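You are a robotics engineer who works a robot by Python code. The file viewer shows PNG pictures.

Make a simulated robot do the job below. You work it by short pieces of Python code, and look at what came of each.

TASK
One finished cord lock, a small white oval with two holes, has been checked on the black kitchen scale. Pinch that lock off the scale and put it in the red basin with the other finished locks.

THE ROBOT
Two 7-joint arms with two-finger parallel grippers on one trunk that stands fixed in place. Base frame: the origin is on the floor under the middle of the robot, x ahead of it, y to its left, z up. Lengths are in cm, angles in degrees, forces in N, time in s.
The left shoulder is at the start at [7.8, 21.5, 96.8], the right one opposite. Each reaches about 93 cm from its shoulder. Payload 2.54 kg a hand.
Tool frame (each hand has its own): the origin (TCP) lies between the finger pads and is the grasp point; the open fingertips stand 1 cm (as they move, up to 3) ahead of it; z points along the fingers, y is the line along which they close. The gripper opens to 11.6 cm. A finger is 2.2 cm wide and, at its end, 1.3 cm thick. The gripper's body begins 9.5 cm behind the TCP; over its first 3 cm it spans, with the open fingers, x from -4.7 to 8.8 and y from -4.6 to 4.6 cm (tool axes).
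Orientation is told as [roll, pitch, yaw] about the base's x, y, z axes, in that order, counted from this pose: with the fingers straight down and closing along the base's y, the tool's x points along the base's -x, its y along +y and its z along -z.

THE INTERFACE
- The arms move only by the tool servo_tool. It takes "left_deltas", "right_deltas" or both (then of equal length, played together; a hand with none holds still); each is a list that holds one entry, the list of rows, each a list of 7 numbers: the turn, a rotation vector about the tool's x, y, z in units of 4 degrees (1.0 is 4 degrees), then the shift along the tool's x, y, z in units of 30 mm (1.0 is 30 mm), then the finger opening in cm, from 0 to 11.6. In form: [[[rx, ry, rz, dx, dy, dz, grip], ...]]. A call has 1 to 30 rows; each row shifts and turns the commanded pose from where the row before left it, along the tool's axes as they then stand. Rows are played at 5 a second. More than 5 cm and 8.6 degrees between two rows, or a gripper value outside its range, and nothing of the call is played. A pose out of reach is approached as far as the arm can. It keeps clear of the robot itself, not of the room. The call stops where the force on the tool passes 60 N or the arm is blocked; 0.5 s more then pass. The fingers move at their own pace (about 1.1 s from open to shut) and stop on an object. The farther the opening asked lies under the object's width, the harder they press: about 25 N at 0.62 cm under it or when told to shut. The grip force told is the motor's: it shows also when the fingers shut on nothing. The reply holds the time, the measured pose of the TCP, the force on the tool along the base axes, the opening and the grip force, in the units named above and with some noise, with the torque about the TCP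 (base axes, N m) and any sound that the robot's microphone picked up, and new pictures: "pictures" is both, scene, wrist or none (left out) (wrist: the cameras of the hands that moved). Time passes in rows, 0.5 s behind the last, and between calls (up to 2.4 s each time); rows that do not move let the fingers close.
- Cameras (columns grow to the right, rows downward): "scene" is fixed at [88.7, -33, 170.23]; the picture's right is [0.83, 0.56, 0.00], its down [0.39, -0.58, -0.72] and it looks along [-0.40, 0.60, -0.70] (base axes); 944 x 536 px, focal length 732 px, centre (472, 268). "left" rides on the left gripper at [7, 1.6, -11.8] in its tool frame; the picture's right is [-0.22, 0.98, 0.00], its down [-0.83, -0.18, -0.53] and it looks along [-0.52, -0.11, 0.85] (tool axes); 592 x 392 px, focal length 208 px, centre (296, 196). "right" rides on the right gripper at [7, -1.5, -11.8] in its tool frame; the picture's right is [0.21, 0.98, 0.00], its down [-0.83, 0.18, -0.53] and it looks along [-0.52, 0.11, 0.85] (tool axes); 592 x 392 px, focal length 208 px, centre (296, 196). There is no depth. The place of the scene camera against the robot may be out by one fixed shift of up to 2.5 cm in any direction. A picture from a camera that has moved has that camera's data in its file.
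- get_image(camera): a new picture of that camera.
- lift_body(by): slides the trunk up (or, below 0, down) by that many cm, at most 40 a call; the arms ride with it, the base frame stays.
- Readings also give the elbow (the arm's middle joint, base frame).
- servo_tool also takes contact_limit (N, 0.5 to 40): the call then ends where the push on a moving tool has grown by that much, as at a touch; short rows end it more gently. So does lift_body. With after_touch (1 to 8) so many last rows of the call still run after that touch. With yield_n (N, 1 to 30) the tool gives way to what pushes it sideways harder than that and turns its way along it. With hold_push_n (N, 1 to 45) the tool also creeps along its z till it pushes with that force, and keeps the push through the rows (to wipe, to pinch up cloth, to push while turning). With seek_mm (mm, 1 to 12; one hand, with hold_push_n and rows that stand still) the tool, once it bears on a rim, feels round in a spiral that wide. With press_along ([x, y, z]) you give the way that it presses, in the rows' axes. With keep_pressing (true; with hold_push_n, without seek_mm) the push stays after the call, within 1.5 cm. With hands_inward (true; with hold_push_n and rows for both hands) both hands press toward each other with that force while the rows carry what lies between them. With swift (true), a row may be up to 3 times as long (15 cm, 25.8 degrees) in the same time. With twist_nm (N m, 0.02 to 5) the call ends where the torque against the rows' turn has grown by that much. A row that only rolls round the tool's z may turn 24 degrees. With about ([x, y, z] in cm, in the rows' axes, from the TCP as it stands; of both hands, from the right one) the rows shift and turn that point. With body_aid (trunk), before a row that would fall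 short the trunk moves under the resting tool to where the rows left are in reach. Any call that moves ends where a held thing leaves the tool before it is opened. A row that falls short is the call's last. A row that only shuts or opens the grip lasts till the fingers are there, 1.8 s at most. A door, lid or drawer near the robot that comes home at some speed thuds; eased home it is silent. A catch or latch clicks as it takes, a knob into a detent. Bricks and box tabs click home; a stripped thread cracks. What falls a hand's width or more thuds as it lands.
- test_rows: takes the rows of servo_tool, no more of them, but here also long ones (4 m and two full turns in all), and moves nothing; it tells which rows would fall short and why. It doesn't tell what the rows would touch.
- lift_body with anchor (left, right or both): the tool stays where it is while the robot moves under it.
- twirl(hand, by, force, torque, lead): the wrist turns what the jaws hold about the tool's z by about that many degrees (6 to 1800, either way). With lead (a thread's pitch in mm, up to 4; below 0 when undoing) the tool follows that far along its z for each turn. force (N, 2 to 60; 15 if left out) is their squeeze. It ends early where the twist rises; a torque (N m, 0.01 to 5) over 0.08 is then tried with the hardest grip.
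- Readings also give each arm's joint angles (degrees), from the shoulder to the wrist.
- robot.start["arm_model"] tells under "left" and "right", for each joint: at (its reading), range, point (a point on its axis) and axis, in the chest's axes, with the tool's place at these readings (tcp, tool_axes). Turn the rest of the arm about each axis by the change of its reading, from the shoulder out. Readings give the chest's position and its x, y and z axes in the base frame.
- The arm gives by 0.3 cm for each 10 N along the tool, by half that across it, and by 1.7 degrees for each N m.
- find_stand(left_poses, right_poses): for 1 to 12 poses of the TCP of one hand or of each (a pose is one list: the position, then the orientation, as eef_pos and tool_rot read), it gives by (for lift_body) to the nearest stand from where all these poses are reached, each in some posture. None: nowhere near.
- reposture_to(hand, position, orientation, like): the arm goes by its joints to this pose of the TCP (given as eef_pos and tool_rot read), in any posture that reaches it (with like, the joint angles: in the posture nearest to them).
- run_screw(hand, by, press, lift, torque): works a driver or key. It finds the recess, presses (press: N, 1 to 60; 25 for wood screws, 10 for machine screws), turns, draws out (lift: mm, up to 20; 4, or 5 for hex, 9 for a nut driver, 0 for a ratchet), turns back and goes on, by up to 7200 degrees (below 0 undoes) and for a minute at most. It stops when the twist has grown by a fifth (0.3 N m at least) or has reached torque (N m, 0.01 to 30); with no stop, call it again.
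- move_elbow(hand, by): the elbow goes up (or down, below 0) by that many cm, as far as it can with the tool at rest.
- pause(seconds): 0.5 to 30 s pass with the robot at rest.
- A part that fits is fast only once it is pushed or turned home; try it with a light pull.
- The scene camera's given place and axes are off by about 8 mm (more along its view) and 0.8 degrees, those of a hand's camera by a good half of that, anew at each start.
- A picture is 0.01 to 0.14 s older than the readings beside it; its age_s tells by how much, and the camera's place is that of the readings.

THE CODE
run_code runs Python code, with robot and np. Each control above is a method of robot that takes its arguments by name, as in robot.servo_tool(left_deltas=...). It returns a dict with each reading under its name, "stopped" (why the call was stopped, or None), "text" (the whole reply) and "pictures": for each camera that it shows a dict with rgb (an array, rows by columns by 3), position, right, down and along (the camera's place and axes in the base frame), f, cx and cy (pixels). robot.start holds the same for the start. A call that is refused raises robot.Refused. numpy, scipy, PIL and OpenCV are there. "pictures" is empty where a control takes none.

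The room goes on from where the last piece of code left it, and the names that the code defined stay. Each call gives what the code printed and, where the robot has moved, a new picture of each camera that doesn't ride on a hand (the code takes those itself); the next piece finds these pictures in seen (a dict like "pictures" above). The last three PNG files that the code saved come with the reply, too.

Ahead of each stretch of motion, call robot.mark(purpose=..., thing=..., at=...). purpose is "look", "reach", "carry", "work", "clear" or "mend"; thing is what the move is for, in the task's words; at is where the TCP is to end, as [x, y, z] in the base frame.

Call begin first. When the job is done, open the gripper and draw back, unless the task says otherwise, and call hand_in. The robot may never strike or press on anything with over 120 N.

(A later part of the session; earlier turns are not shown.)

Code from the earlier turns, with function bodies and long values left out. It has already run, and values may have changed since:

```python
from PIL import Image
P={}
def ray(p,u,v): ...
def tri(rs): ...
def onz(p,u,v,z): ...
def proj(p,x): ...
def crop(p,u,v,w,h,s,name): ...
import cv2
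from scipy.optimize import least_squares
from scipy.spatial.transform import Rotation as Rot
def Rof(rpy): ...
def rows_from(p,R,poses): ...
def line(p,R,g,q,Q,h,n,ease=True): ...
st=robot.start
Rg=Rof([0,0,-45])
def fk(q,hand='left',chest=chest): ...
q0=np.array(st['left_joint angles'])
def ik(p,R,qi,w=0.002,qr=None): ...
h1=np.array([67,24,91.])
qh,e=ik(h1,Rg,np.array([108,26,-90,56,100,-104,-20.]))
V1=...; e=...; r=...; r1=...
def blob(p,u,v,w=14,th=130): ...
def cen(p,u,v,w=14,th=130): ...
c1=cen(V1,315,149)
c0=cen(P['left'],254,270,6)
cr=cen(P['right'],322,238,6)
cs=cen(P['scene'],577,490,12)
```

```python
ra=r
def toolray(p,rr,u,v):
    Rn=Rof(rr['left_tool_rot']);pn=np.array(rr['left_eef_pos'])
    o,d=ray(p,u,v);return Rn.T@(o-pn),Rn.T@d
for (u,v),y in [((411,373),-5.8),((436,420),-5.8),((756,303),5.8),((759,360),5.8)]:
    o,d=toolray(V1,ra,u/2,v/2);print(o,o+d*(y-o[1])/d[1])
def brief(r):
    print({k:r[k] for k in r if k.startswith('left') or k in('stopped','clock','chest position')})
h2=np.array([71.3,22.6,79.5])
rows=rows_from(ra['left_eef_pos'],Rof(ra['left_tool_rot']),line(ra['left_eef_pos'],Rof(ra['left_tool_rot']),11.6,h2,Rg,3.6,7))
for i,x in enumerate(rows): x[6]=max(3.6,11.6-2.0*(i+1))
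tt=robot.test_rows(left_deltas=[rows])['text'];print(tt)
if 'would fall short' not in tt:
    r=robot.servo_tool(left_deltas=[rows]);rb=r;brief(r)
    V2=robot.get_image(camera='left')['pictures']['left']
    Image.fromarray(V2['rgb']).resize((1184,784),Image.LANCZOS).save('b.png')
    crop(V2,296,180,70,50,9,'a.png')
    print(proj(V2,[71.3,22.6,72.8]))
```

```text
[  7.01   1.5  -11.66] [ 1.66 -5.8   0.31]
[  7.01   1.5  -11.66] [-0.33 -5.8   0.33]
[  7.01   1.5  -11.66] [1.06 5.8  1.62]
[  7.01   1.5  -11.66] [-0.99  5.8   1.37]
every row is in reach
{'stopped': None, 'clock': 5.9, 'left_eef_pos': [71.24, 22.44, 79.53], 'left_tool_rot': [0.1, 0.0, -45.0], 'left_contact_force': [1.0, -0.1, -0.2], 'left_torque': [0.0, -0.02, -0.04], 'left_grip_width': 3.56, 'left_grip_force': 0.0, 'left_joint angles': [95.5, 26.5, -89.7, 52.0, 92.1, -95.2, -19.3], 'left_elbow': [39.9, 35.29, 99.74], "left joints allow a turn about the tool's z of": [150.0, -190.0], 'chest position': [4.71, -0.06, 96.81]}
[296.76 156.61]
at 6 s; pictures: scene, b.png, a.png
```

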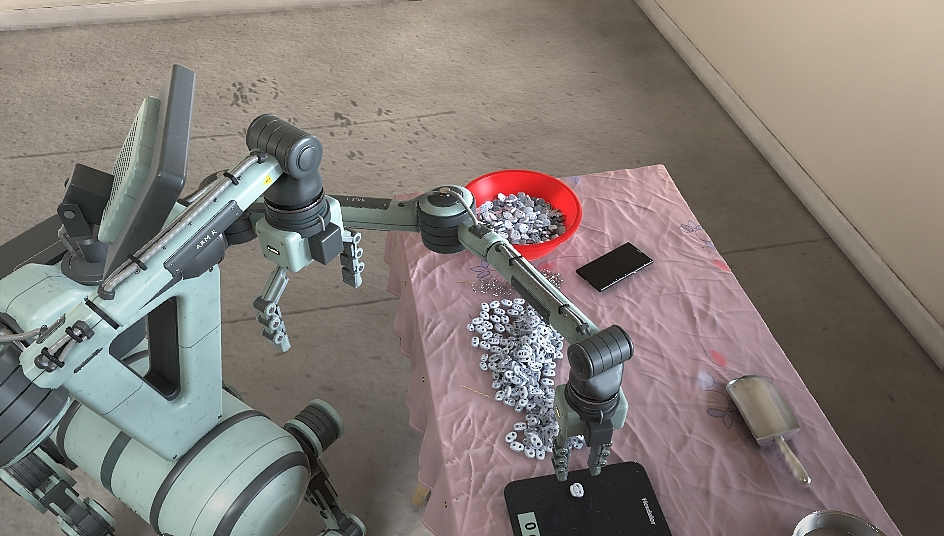

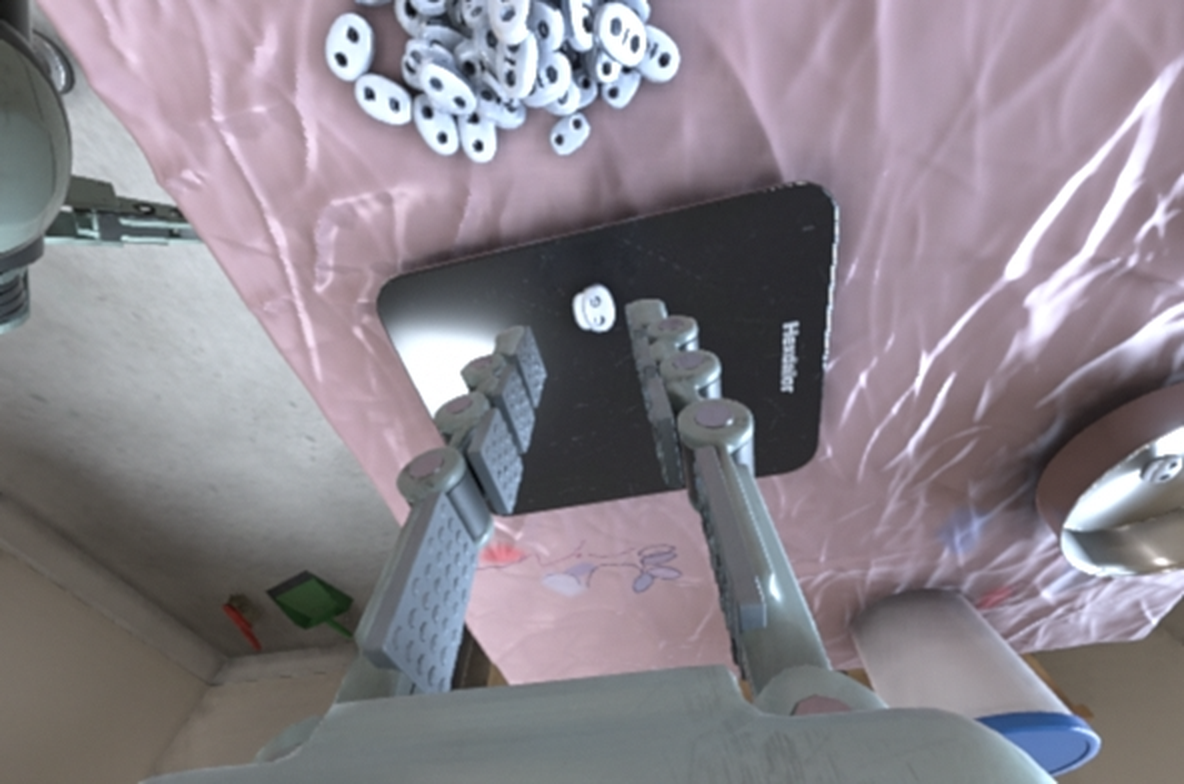

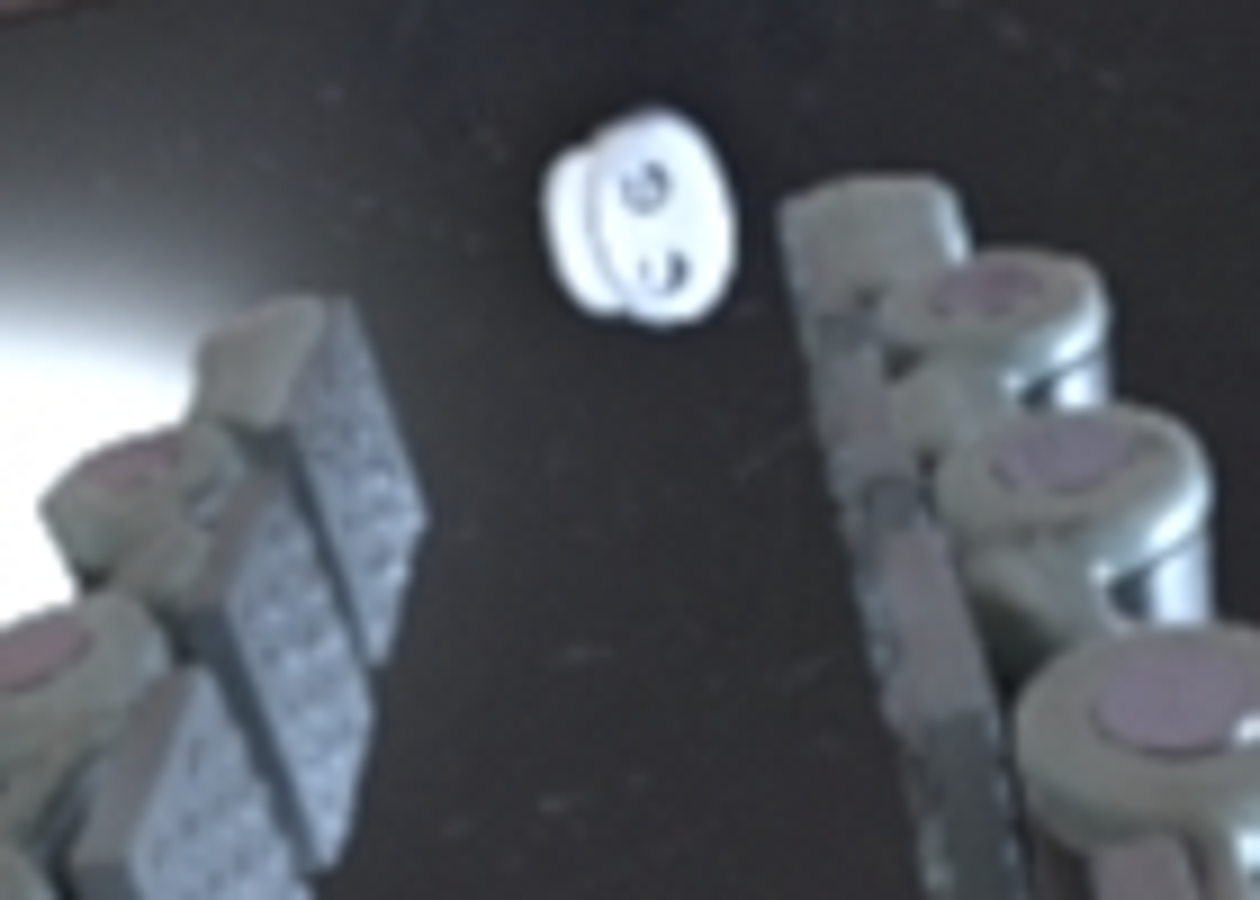

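```python
c2=cen(V2,297,154,15,150);print(c2)
print(tri([ray(V2,*c2),ray(V1,*c1)]),tri([ray(V2,*c2),ray(P['left'],*c0)]))
def camtool(p,rr):
    Rn=Rof(rr['left_tool_rot']);pn=np.array(rr['left_eef_pos'])
    return dict(position=Rn.T@(p['position']-pn),right=Rn.T@p['right'],down=Rn.T@p['down'],along=Rn.T@p['along'],f=p['f'],cx=p['cx'],cy=p['cy'])
CT=camtool(V2,rb);print(CT,camtool(V1,ra)['position'],camtool(P['left'],st)['position'])
def adj(p,e):
    M=np.c_[p['right'],p['down'],p['along']];M2=M@Rot.from_rotvec(np.radians(e[3:6])).as_matrix()
    return dict(position=p['position']+M@e[:3],right=M2[:,0],down=M2[:,1],along=M2[:,2],f=p['f'],cx=p['cx'],cy=p['cy'])
def res(x):
    e=x[:6];w,z0,z1=x[6:9];X=x[9:12];out=[]
    c=adj(CT,e)
    for pt,uv in [((w,-5.8,z0),(205.5,186.5)),((-w,-5.8,z0),(218,210)),((w,5.8,z0),(378,151.5)),((-w,5.8,z0),(379.5,180)),
                  ((w,-1.78,z1),(226+348/9,130+298/9)),((-w,-1.78,z1),(226+428/9,130+520/9)),((w,1.78,z1),(226+780/9,130+205/9))]:
        out+=list((proj(c,pt)-uv)/0.7)
    for p,uv in [(P['left'],c0),(V1,c1),(V2,c2)]:
        out+=list((proj(adj(p,e),X)-uv)/0.7)
    out+=list(e[:3]/0.35)+list(e[3:]/0.4)+[(z0-1)/0.3,(w-1.05)/0.1]
    return np.array(out)
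sol=least_squares(res,np.r_[np.zeros(6),1,1,3,71.3,22.6,72.8])
print(sol.x,sol.fun,np.sqrt(np.diag(np.linalg.inv(sol.jac.T@sol.jac))),sep='\n')
E=sol.x[:6];X=sol.x[9:]
A2=adj(V2,E)
for nm,uv in [('h1',(648,186)),('h2',(665,272)),('top',(655,106)),('bot',(665,325)),('btn a',(545,185)),('btn b',(570,290)),('right',(736,220))]:
    q=onz(A2,226+uv[0]/9,130+uv[1]/9,X[2]);print(nm,q,Rg.T@(q-X))
```

```text
(np.float64(297.4186991869919), np.float64(154.70867208672087))
(array([71.47, 22.49, 71.94]), [0.03, 0.03]) (array([71.3 , 22.6 , 72.51]), [0.1, 0.1])
{'position': array([  7.17,   1.6 , -11.64]), 'right': array([-0.21,  0.98, -0.  ]), 'down': array([-0.83, -0.18, -0.53]), 'along': array([-0.52, -0.11,  0.85]), 'f': 207.7, 'cx': 296.0, 'cy': 196.0} [  7.01   1.5  -11.66] [  7.03   1.53 -11.61]
[ 0.3   0.4   0.41  0.06 -0.15  0.12  1.05  0.9   2.82 71.85 22.32 72.23]
[ 0.06 -0.25  0.23  0.7   0.69 -0.75 -0.99  0.3   0.88  0.25 -0.72 -0.71
 -0.09  0.77 -0.54 -0.1   0.35 -0.54 -0.07  0.26  0.85  1.13  1.18  0.14
 -0.36  0.31 -0.33 -0.01]
[0.07 0.14 0.2  0.29 0.23 0.19 0.02 0.23 0.25 0.12 0.13 0.53]
h1 [71.68 22.71 72.23] [0.39 0.15 0.  ]
h2 [72.35 22.   72.23] [-0.58  0.12  0.  ]
top [71.28 23.46 72.23] [1.21 0.4  0.  ]
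bot [72.69 21.48 72.23] [-1.19 -0.    0.  ]
btn a [70.77 22.14 72.23] [ 0.64 -0.9   0.  ]
btn b [71.6  21.28 72.23] [-0.56 -0.92  0.  ]
right [72.67 22.89 72.23] [-0.17  0.98  0.  ]
at 6 s; pictures: none, as the robot has not moved
```

```python
def goto(rr,q,Q,g0,g1,n,**kw):
    p=rr['left_eef_pos'];R=Rof(rr['left_tool_rot'])
    return robot.servo_tool(left_deltas=[rows_from(p,R,line(p,R,g0,q,Q,g1,n))],**kw)
robot.mark(purpose='reach',thing='the cord lock on the scale',at=[71.85,22.3,74.9])
r=goto(rb,[71.83,22.33,76.2],Rg,3.6,3.6,4);rc=r;brief(r)
V3=robot.get_image(camera='left')['pictures']['left']
crop(V3,296,180,70,50,9,'a.png')
S3=robot.get_image(camera='scene')['pictures']['scene'];crop(S3,577,480,50,40,10,'b.png')
Q3=robot.get_image(camera='right')['pictures']['right'];crop(Q3,322,238,40,30,14,'c.png')
print(proj(adj(V3,E),X))
```

```text
{'stopped': None, 'clock': 6.9, 'left_eef_pos': [71.98, 22.6, 76.14], 'left_tool_rot': [-0.4, 0.1, -45.4], 'left_contact_force': [0.4, 0.4, 0.1], 'left_torque': [-0.03, 0.02, 0.0], 'left_grip_width': 3.56, 'left_grip_force': 0.1, 'left_joint angles': [92.4, 25.1, -89.6, 49.0, 91.0, -92.7, -21.5], 'left_elbow': [40.28, 34.43, 97.85], "left joints allow a turn about the tool's z of": [150.0, -190.0], 'chest position': [4.71, -0.07, 96.81]}
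[291.43 163.77]
at 7 s; pictures: scene, a.png, b.png, c.png
```

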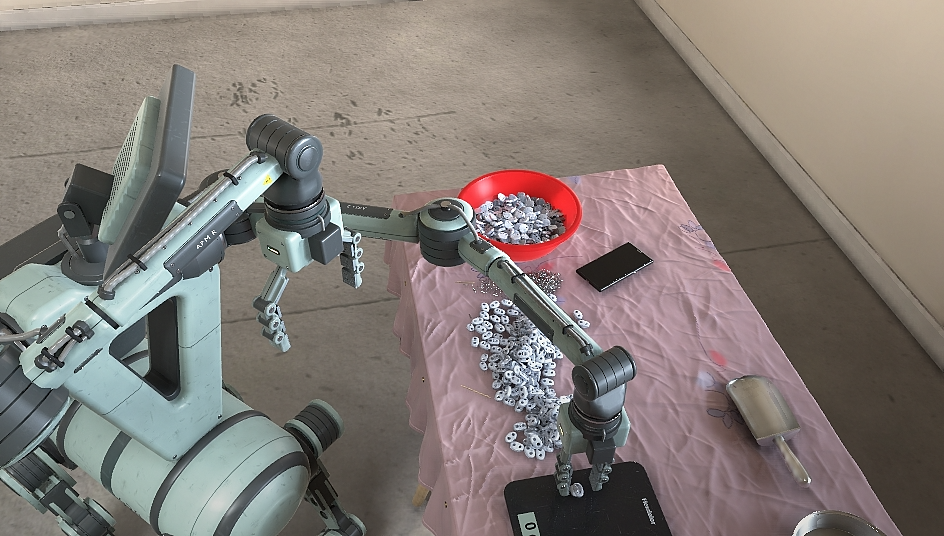

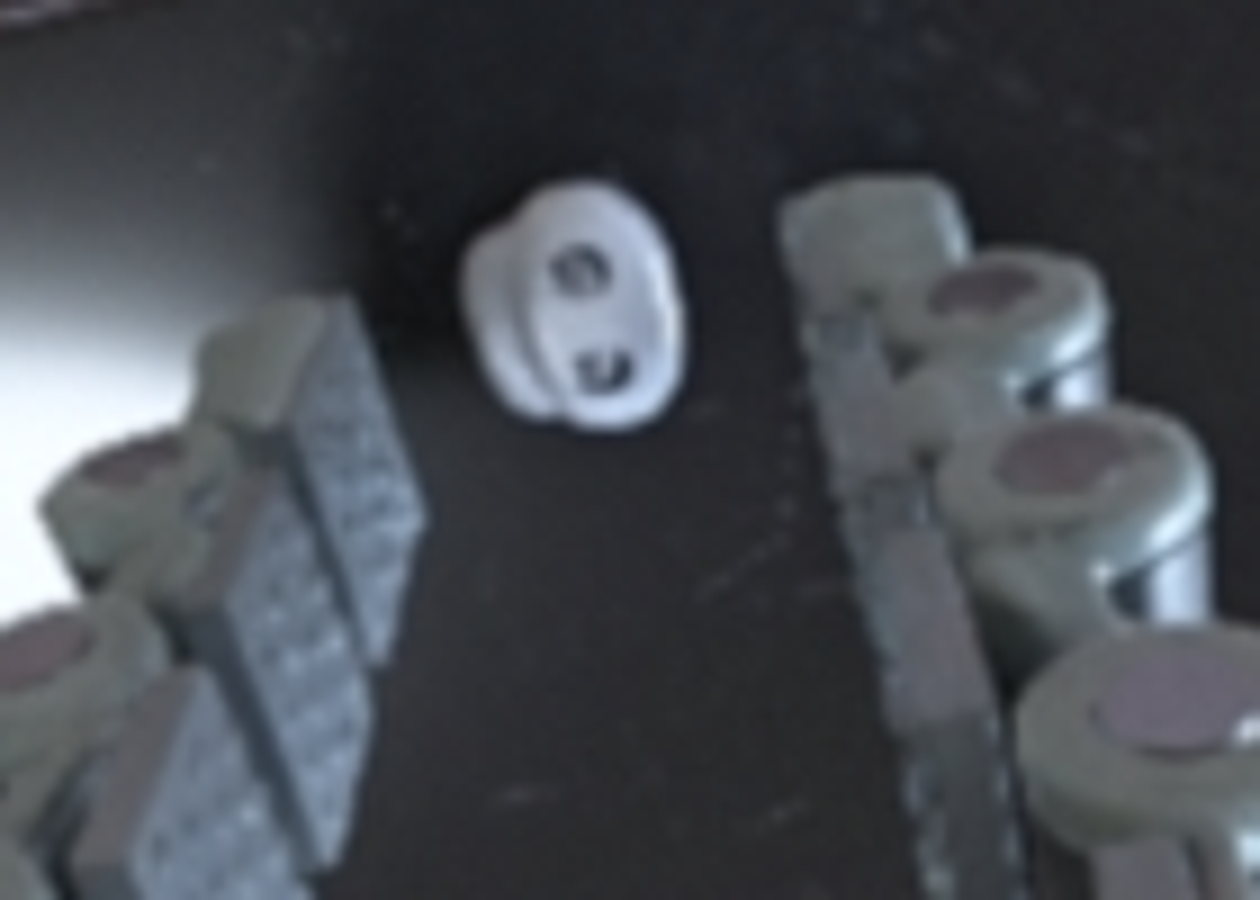

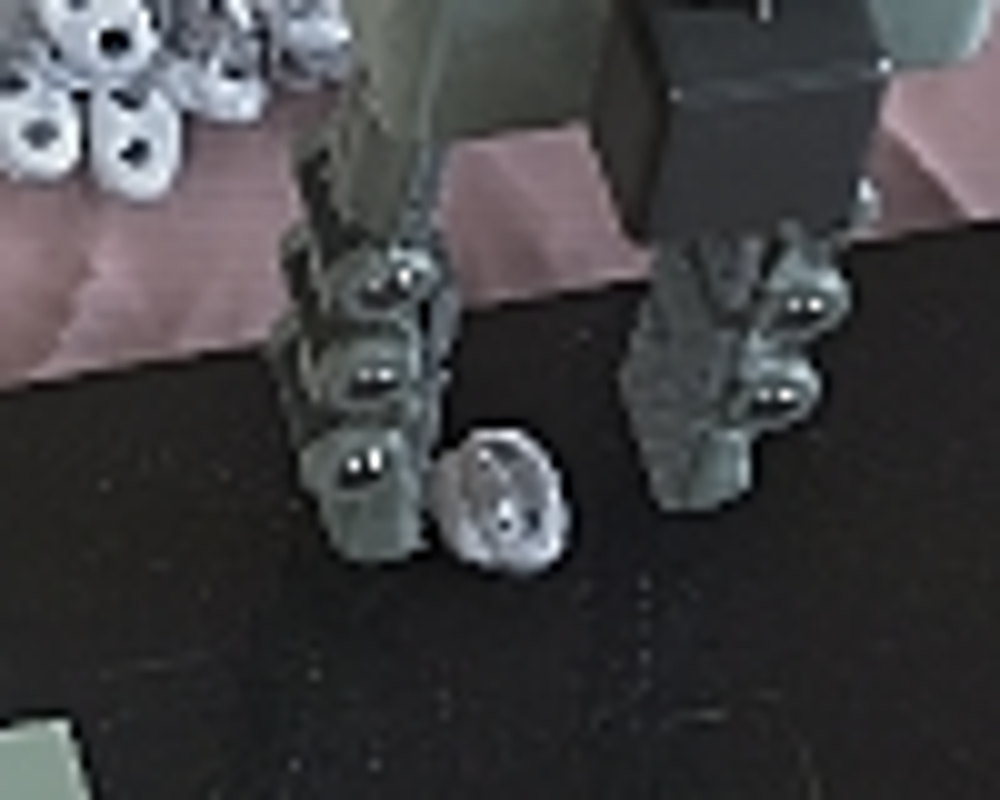

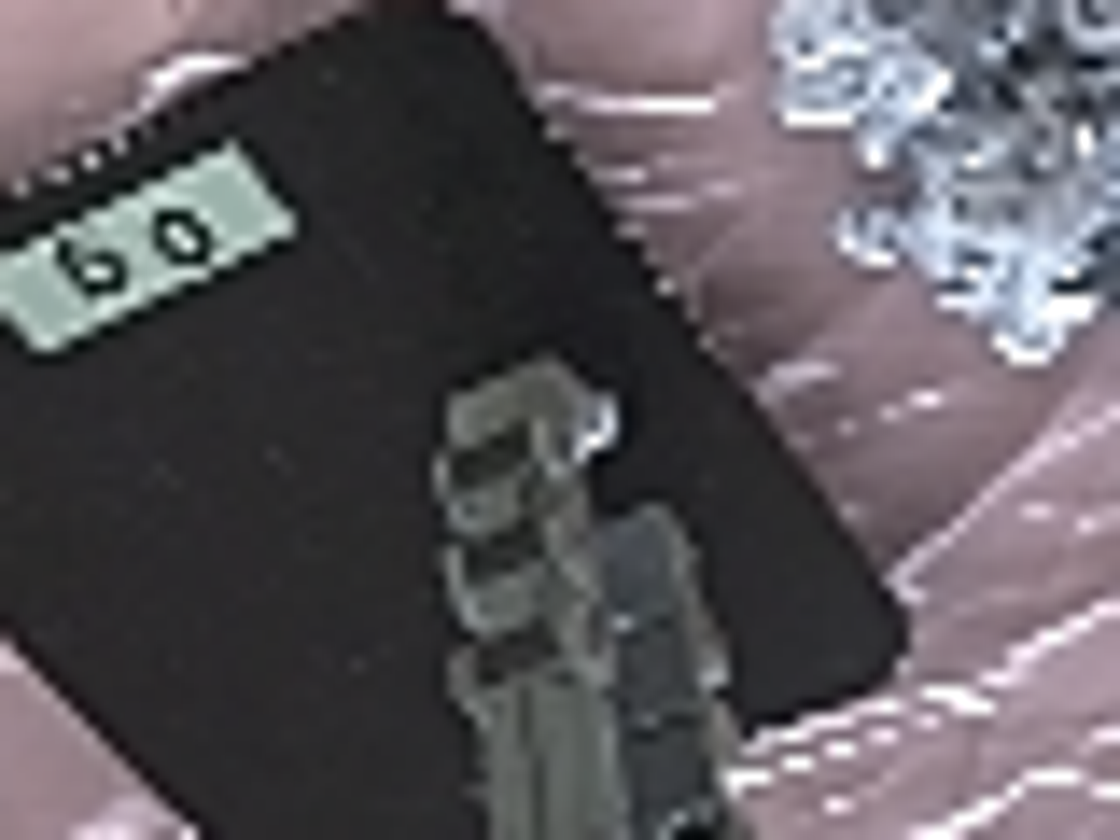

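```python
c3=cen(V3,290,164,17,100);print(c3)
pc=np.array(rc['left_eef_pos']);Rc=Rof(rc['left_tool_rot'])
offs=[]
for y,uv in [(-1.78,(427,549)),(1.78,(656,509))]:
    offs.append(np.array([527+uv[0]/10,440+uv[1]/10])-proj(S3,pc+Rc@np.array([-1.05,y,2.82])))
print(offs);off=np.mean(offs,0)
o,d=ray(adj(CT,E),*c3)
X3,e=tri([(pc+Rc@o,Rc@d),ray(S3,*(np.array(cs)-off))]);print(X3,e,Rc.T@(X3-pc))
print(tri([ray(adj(V3,E),*c3),ray(adj(V2,E),*c2),ray(adj(V1,E),*c1),ray(adj(P['left'],E),*c0)]))
```

```text
(np.float64(290.4824902723735), np.float64(164.52918287937743))
[array([-9.95,  6.3 ]), array([-10.56,   6.32])]
[71.8  22.56 72.22] [0.02, 0.02] [ 0.09 -0.13  3.92]
(array([71.83, 22.34, 72.3 ]), [0.08, 0.03, 0.06, 0.12])
at 7 s; pictures: none, as the robot has not moved
```

```python
steps=[0.35,0.35,0.25,0.15]+[0.1]*9
rows=[[0,0,0,0,(-0.1/3 if i<2 else 0),s_/3,3.6] for i,s_ in enumerate(steps)]+[[0,0,0,0,0,-0.18/3,3.6]]
r=robot.servo_tool(left_deltas=[rows],contact_limit=2.5,after_touch=1);rd=r;print(r['text'])
V4=robot.get_image(camera='left')['pictures']['left']
crop(V4,296,180,70,50,9,'a.png')
S4=robot.get_image(camera='scene')['pictures']['scene'];crop(S4,577,490,70,45,8,'b.png')
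```

```text
clock: 10.0
left_eef_pos: [71.93, 22.41, 74.85]
left_tool_rot: [-0.4, 0.1, -45.4]
left_contact_force: [-0.2, -1.0, 0.9]
left_torque: [0.03, -0.01, 0.0]
left_grip_width: 3.56
left_grip_force: 0.2
left_joint angles: [91.2, 25.6, -89.4, 50.4, 90.4, -91.7, -20.6]
left_elbow: [40.0, 34.64, 97.48]
right_eef_pos: [39.92, 7.66, 104.67]
right_tool_rot: [0.1, 0.0, 0.1]
right_contact_force: [-0.9, -0.4, 0.0]
right_torque: [0.01, -0.02, -0.02]
right_grip_width: 11.6
right_grip_force: 0.0
right_joint angles: [126.5, 7.9, -80.1, 84.8, 126.1, -105.7, 85.2]
right_elbow: [35.81, -24.4, 118.08]
left joints allow a turn about the tool's z of: [150.0, -190.0]
a touch in row 10; it went on from row 14
trunk travel left (down, up): [-20.5, 8.4]
chest position: [4.71, -0.07, 96.8]
chest axes: [[1.0, 0.0, 0.0], [0.0, 1.0, 0.0], [0.0, 0.0, 1.0]]
at 10 s; pictures: scene, a.png, b.png
```

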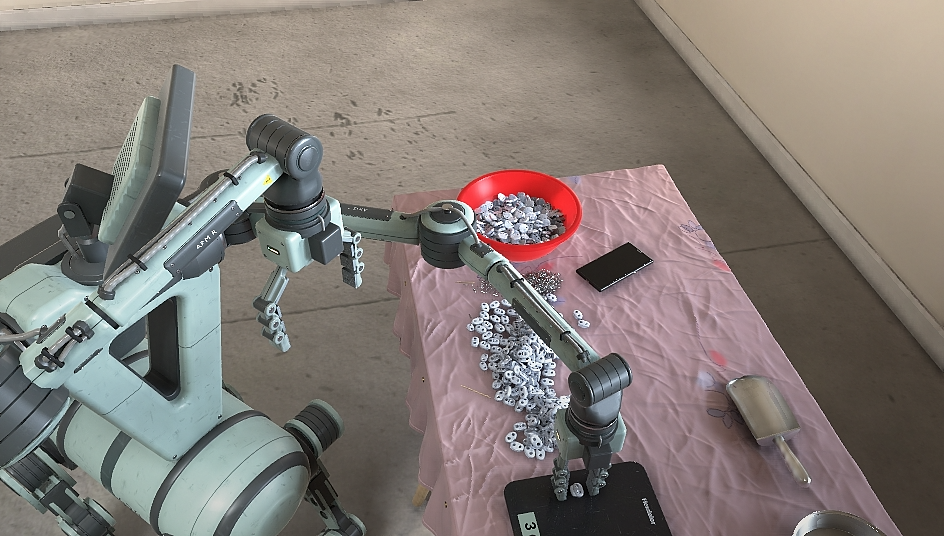

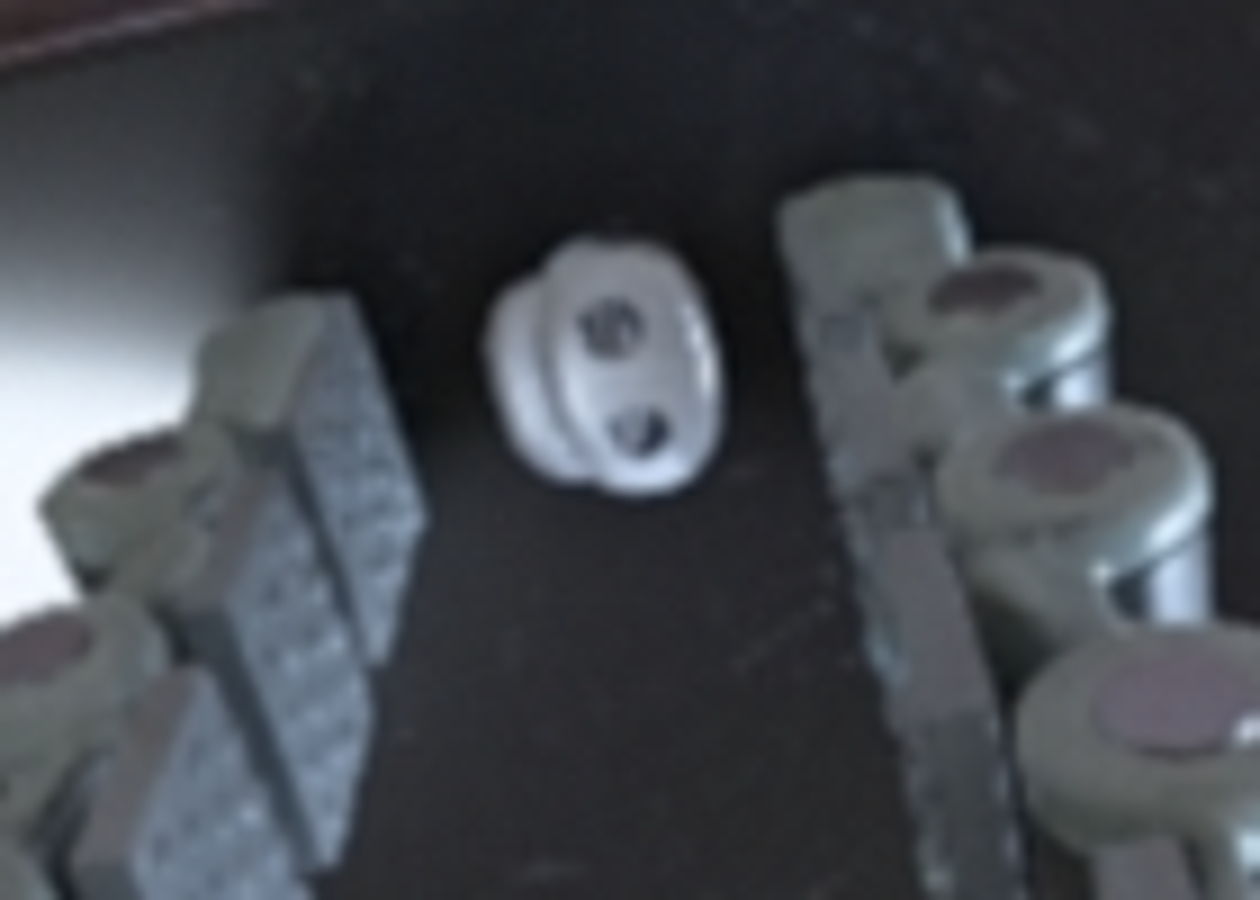

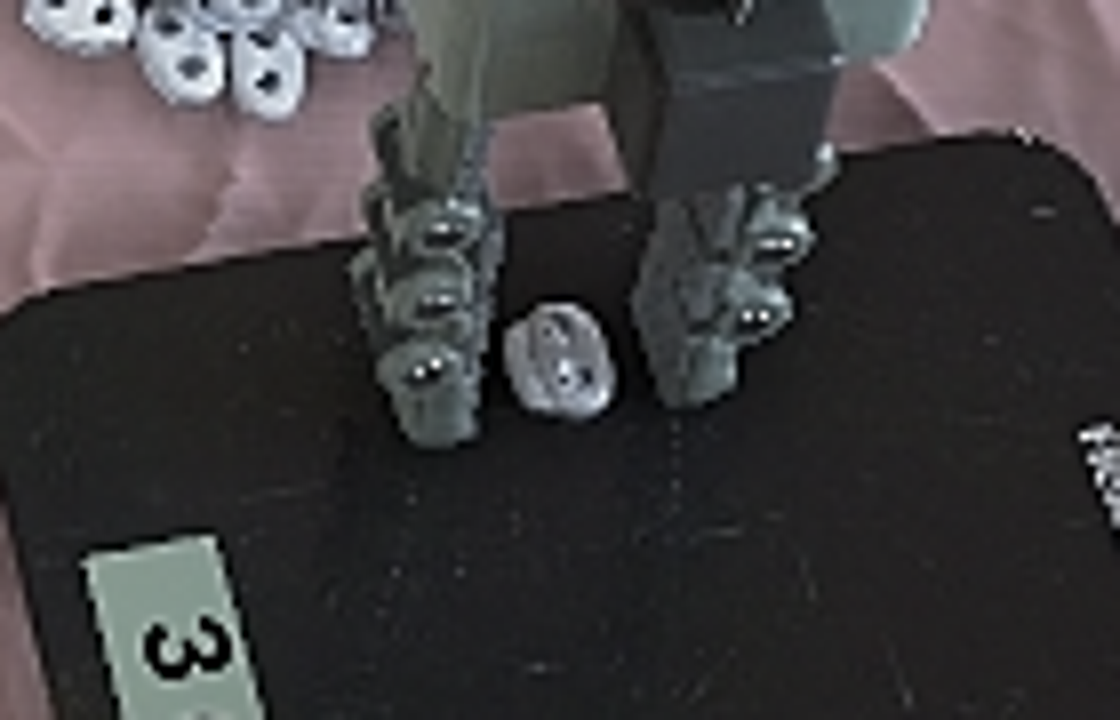

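```python
rows=[[0,0,0,0,0,-0.06/3,2.8],[0,0,0,0,0,-0.05/3,2.1],[0,0,0,0,0,0,1.4],[0,0,0,0,0,0,1.4]]
r=robot.servo_tool(left_deltas=[rows]);re_=r;brief(r)
V5=robot.get_image(camera='left')['pictures']['left']
crop(V5,296,180,70,50,9,'a.png')
S5=robot.get_image(camera='scene')['pictures']['scene'];crop(S5,577,490,70,45,8,'b.png')
```

```text
{'stopped': None, 'clock': 11.7, 'left_eef_pos': [71.85, 22.23, 75.01], 'left_tool_rot': [-0.4, 0.2, -45.4], 'left_contact_force': [0.9, 0.4, -0.4], 'left_mean force': [0.17, -0.29, 0.18], 'left_torque': [0.01, 0.01, 0.03], 'left_grip_width': 1.64, 'left_grip_force': 5.3, 'left_joint angles': [91.3, 25.4, -89.3, 50.2, 90.4, -91.8, -20.7], 'left_elbow': [40.0, 34.93, 97.32], "left joints allow a turn about the tool's z of": [150.0, -190.0], 'chest position': [4.71, -0.07, 96.8]}
at 12 s; pictures: scene, a.png, b.png
```

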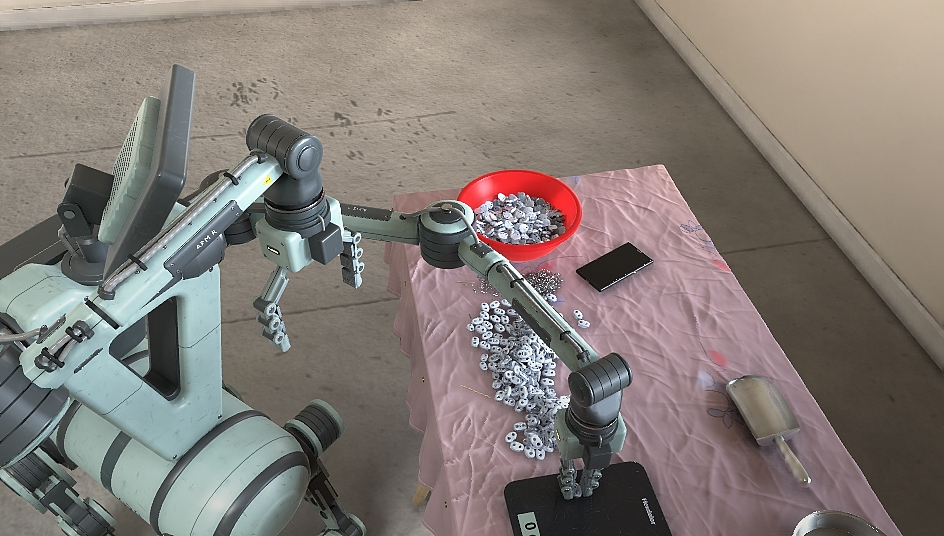

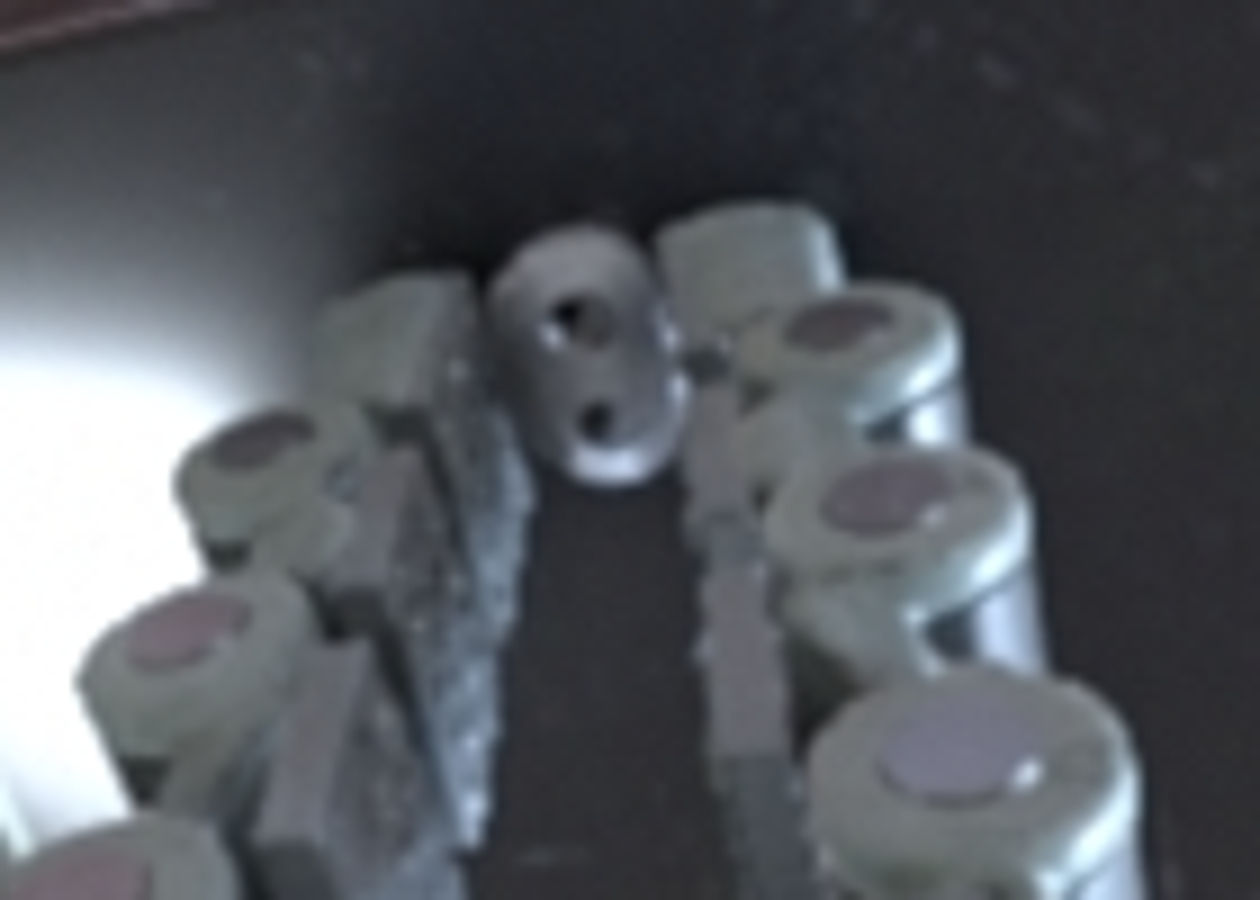

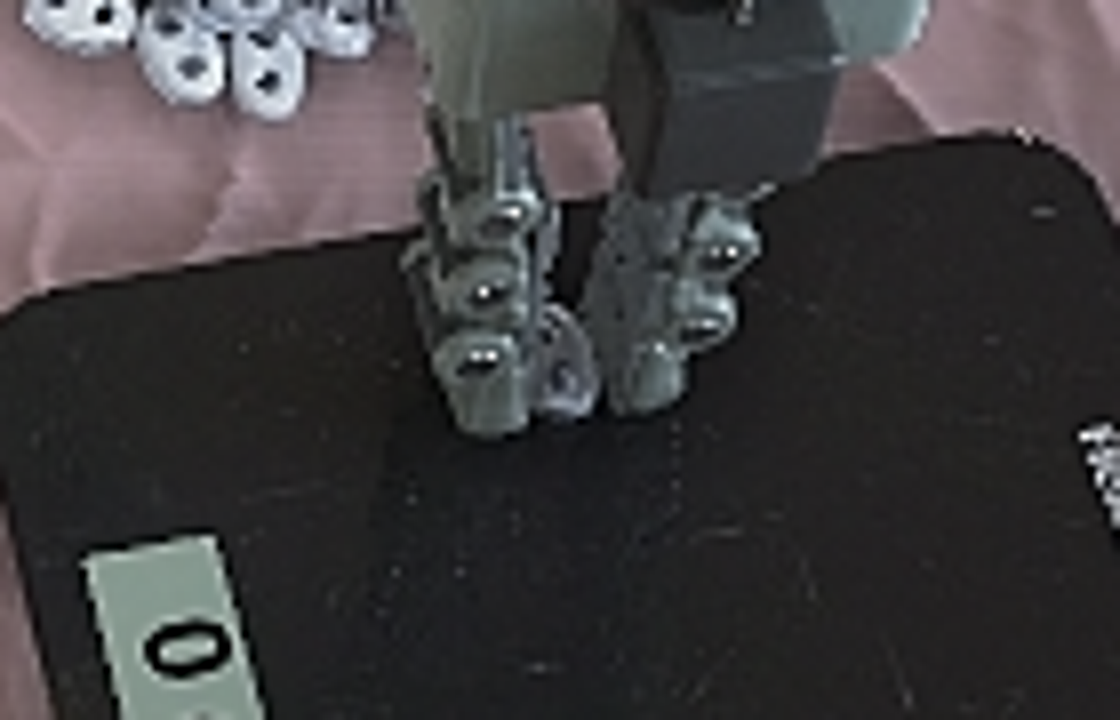

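```python
from scipy.interpolate import PchipInterpolator
pe=np.array(re_['left_eef_pos']);Re=Rof(re_['left_tool_rot'])
def carry(yaw,end=(33.3,66,84.5),n=22):
    end=np.array(end);Q=Rof([0,0,yaw]);rv=Rot.from_matrix(Re.T@Q).as_rotvec()
    c=[pe,pe+[0,0,12],pe+[-3,3,12],end+[6,-7,3],end]
    from math import comb
    T=np.linspace(0,1,400);C=sum(comb(4,k)*((1-T)**(4-k)*T**k)[:,None]*c[k] for k in range(5))
    S=np.r_[0,np.cumsum(np.linalg.norm(np.diff(C,axis=0),axis=1))]
    v=np.minimum(np.minimum(np.arange(1,n+1)/6,np.arange(n,0,-1)/4.5),1);u=np.cumsum(v)/v.sum()
    out=[]
    for x in u:
        q=np.array([np.interp(x*S[-1],S,C[:,k]) for k in range(3)]);w=np.clip((x-0.05)/0.95,0,1)
        out.append((q,Re@Rot.from_rotvec(rv*w).as_matrix(),1.4))
    return out
for yaw in(-45,-15,10):
    pa=carry(yaw)
    print(yaw,robot.test_rows(left_deltas=[rows_from(pe,Re,pa+[(np.array([33.3,66,78]),pa[-1][1],1.4),(np.array([33.3,66,90]),pa[-1][1],1.4)])])['text'])
print(np.array([x[0] for x in pa]))
```

```text
-45 every row is in reach
-15 every row is in reach
10 every row is in reach
[[71.85 22.23 75.62]
 [71.81 22.27 76.84]
 [71.66 22.43 78.65]
 [71.09 23.04 80.94]
 [69.68 24.61 83.1 ]
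 [67.45 27.09 84.58]
 [65.08 29.75 85.4 ]
 [62.67 32.46 85.9 ]
 [60.26 35.19 86.22]
 [57.84 37.93 86.41]
 [55.42 40.68 86.52]
 [53.   43.43 86.57]
 [50.59 46.18 86.56]
 [48.17 48.93 86.5 ]
 [45.76 51.68 86.4 ]
 [43.36 54.43 86.25]
 [40.95 57.19 86.04]
 [38.55 59.94 85.76]
 [36.43 62.38 85.41]
 [34.85 64.2  85.06]
 [33.81 65.41 84.72]
 [33.3  66.   84.5 ]]
at 12 s; pictures: scene
```

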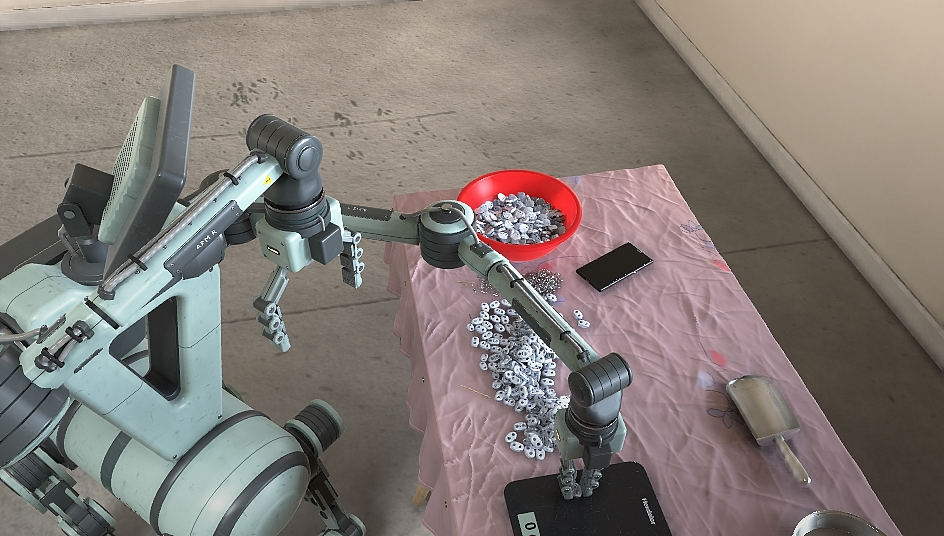

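```python
robot.mark(purpose='carry',thing='the cord lock, to the red basin',at=[33.3,66,79])
r=robot.servo_tool(left_deltas=[rows_from(pe,Re,carry(-45))]);rf=r;print(r['text'])
V6=robot.get_image(camera='left')['pictures']['left']
Image.fromarray(V6['rgb']).resize((1184,784),Image.LANCZOS).save('a.png')
S6=robot.get_image(camera='scene')['pictures']['scene'];crop(S6,520,205,80,60,7,'b.png')
```

```text
clock: 16.7
left_eef_pos: [32.96, 65.88, 84.36]
left_tool_rot: [-0.1, -0.2, -45.0]
left_contact_force: [0.0, -0.8, 0.7]
left_torque: [-0.02, -0.01, 0.0]
left_grip_width: 1.64
left_grip_force: 4.7
left_joint angles: [104.5, 101.9, -83.2, 88.3, 86.5, -110.9, -59.3]
left_elbow: [2.68, 56.29, 95.82]
right_eef_pos: [39.92, 7.66, 104.66]
right_tool_rot: [0.1, 0.0, 0.1]
right_contact_force: [0.2, 0.2, 0.0]
right_torque: [0.04, 0.01, 0.0]
right_grip_width: 11.6
right_grip_force: 0.0
right_joint angles: [126.5, 7.9, -80.1, 84.9, 126.1, -105.6, 85.2]
right_elbow: [35.81, -24.4, 118.08]
left joints allow a turn about the tool's z of: [110.0, -230.0]
trunk travel left (down, up): [-20.5, 8.4]
chest position: [4.71, -0.07, 96.84]
chest axes: [[1.0, 0.0001, 0.0], [-0.0001, 1.0, 0.0001], [0.0, -0.0001, 1.0]]
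at 17 s; pictures: scene, a.png, b.png
```

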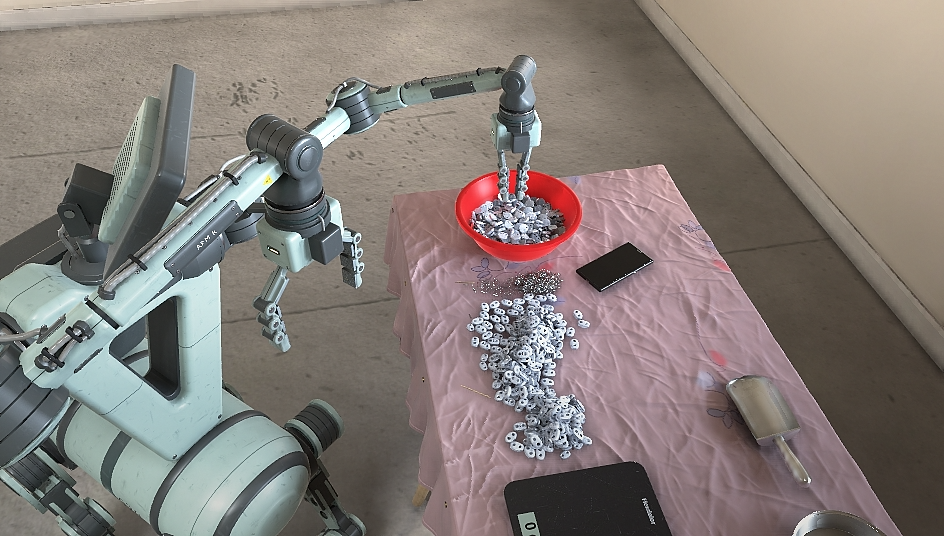

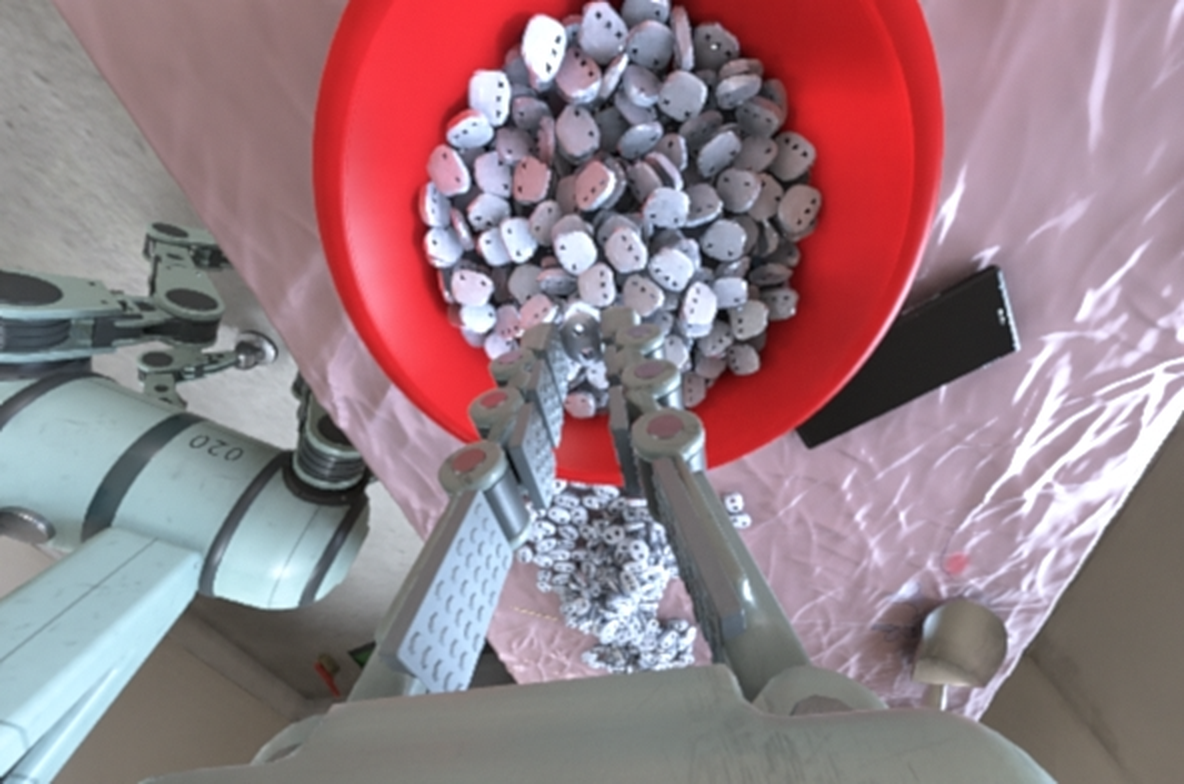

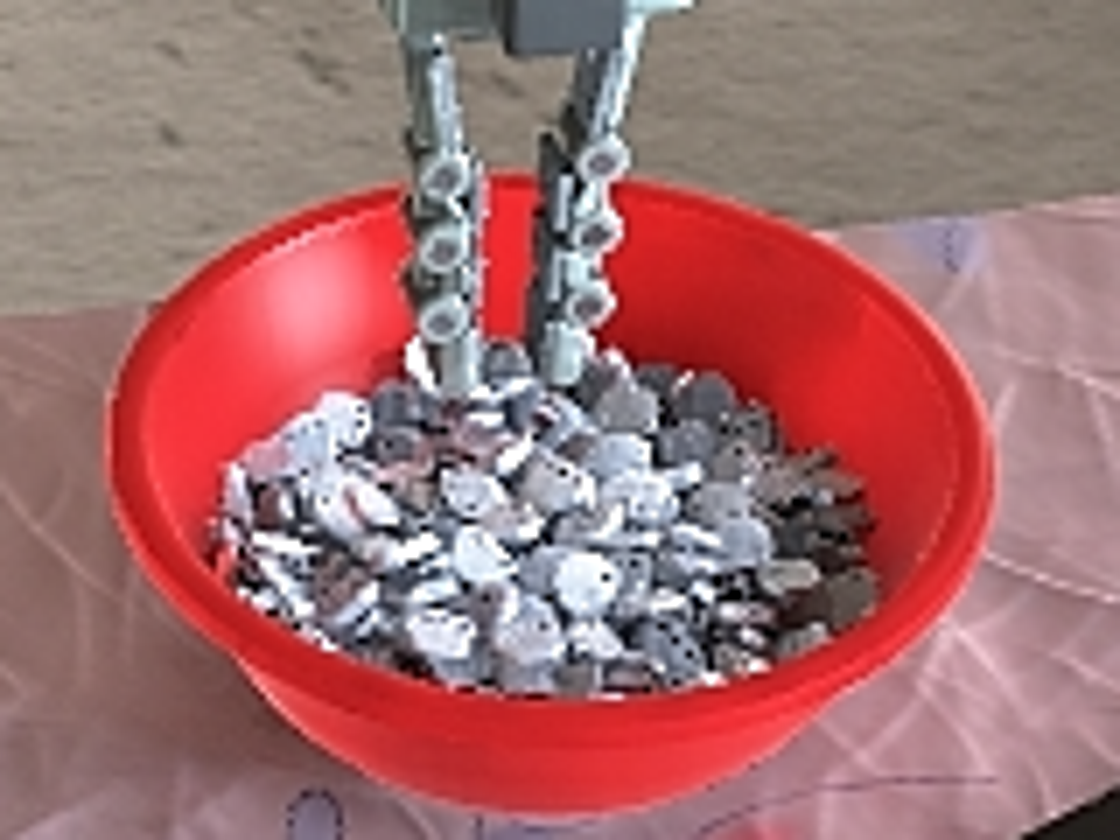

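```python
from scipy.ndimage import map_coordinates,uniform_filter
A0=adj(P['left'],E);A6=adj(V6,E)
gx,gy=np.meshgrid(np.arange(24,43,0.1),np.arange(57,76,0.1),indexing='ij')
def warp(a,rgb,z):
    d=np.stack([gx,gy,np.full_like(gx,z)],-1)-a['position'];zz=d@a['along']
    u=a['cx']+a['f']*(d@a['right'])/zz-.5;v=a['cy']+a['f']*(d@a['down'])/zz-.5
    return map_coordinates(rgb.astype(float).mean(2),[v,u],order=1)
zs=np.arange(70,81,0.2);sc=[]
for z in zs:
    a=warp(A0,P['left']['rgb'],z);b=warp(A6,V6['rgb'],z);U=lambda x:uniform_filter(x,25)
    sc.append((U(a*b)-U(a)*U(b))/np.sqrt(np.maximum((U(a*a)-U(a)**2)*(U(b*b)-U(b)**2),1e-6)))
sc=np.array(sc);Z=zs[sc.argmax(0)]
print(gx[50:140:10,0],gy[0,50:140:10]);print(Z[50:140:10,50:140:10]);print(sc.max(0)[50:140:10,50:140:10])
crop(V6,296,160,70,50,9,'a.png')
```

```text
[29. 30. 31. 32. 33. 34. 35. 36. 37.] [62. 63. 64. 65. 66. 67. 68. 69. 70.]
[[74.8 74.6 74.6 74.8 74.6 74.4 74.2 73.8 73.6]
 [74.6 74.6 74.8 74.6 74.8 74.8 74.6 77.8 74. ]
 [74.6 75.  75.2 70.6 75.4 75.4 75.2 74.8 74.6]
 [73.2 75.2 75.4 70.6 75.4 75.6 75.6 75.2 74.8]
 [75.2 75.2 75.2 75.6 75.8 75.8 75.8 75.6 75. ]
 [75.  75.2 74.6 75.8 75.8 75.8 72.8 72.6 72.6]
 [75.6 75.6 74.2 74.2 73.8 70.  76.  76.  75.8]
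 [80.2 70.2 76.  80.8 70.  70.  75.8 75.8 75.6]
 [78.2 78.4 70.2 79.4 70.  76.6 70.2 76.  75.6]]
[[0.68 0.79 0.75 0.76 0.76 0.7  0.65 0.77 0.82]
 [0.76 0.65 0.69 0.75 0.7  0.52 0.56 0.57 0.71]
 [0.58 0.57 0.59 0.71 0.75 0.81 0.68 0.53 0.68]
 [0.4  0.37 0.64 0.71 0.82 0.84 0.7  0.57 0.77]
 [0.48 0.46 0.56 0.62 0.79 0.73 0.73 0.68 0.73]
 [0.61 0.32 0.53 0.49 0.7  0.7  0.65 0.67 0.65]
 [0.58 0.24 0.44 0.59 0.42 0.62 0.69 0.65 0.57]
 [0.46 0.39 0.33 0.26 0.31 0.51 0.51 0.63 0.57]
 [0.44 0.33 0.16 0.34 0.4  0.5  0.5  0.57 0.62]]
at 17 s; pictures: a.png
```

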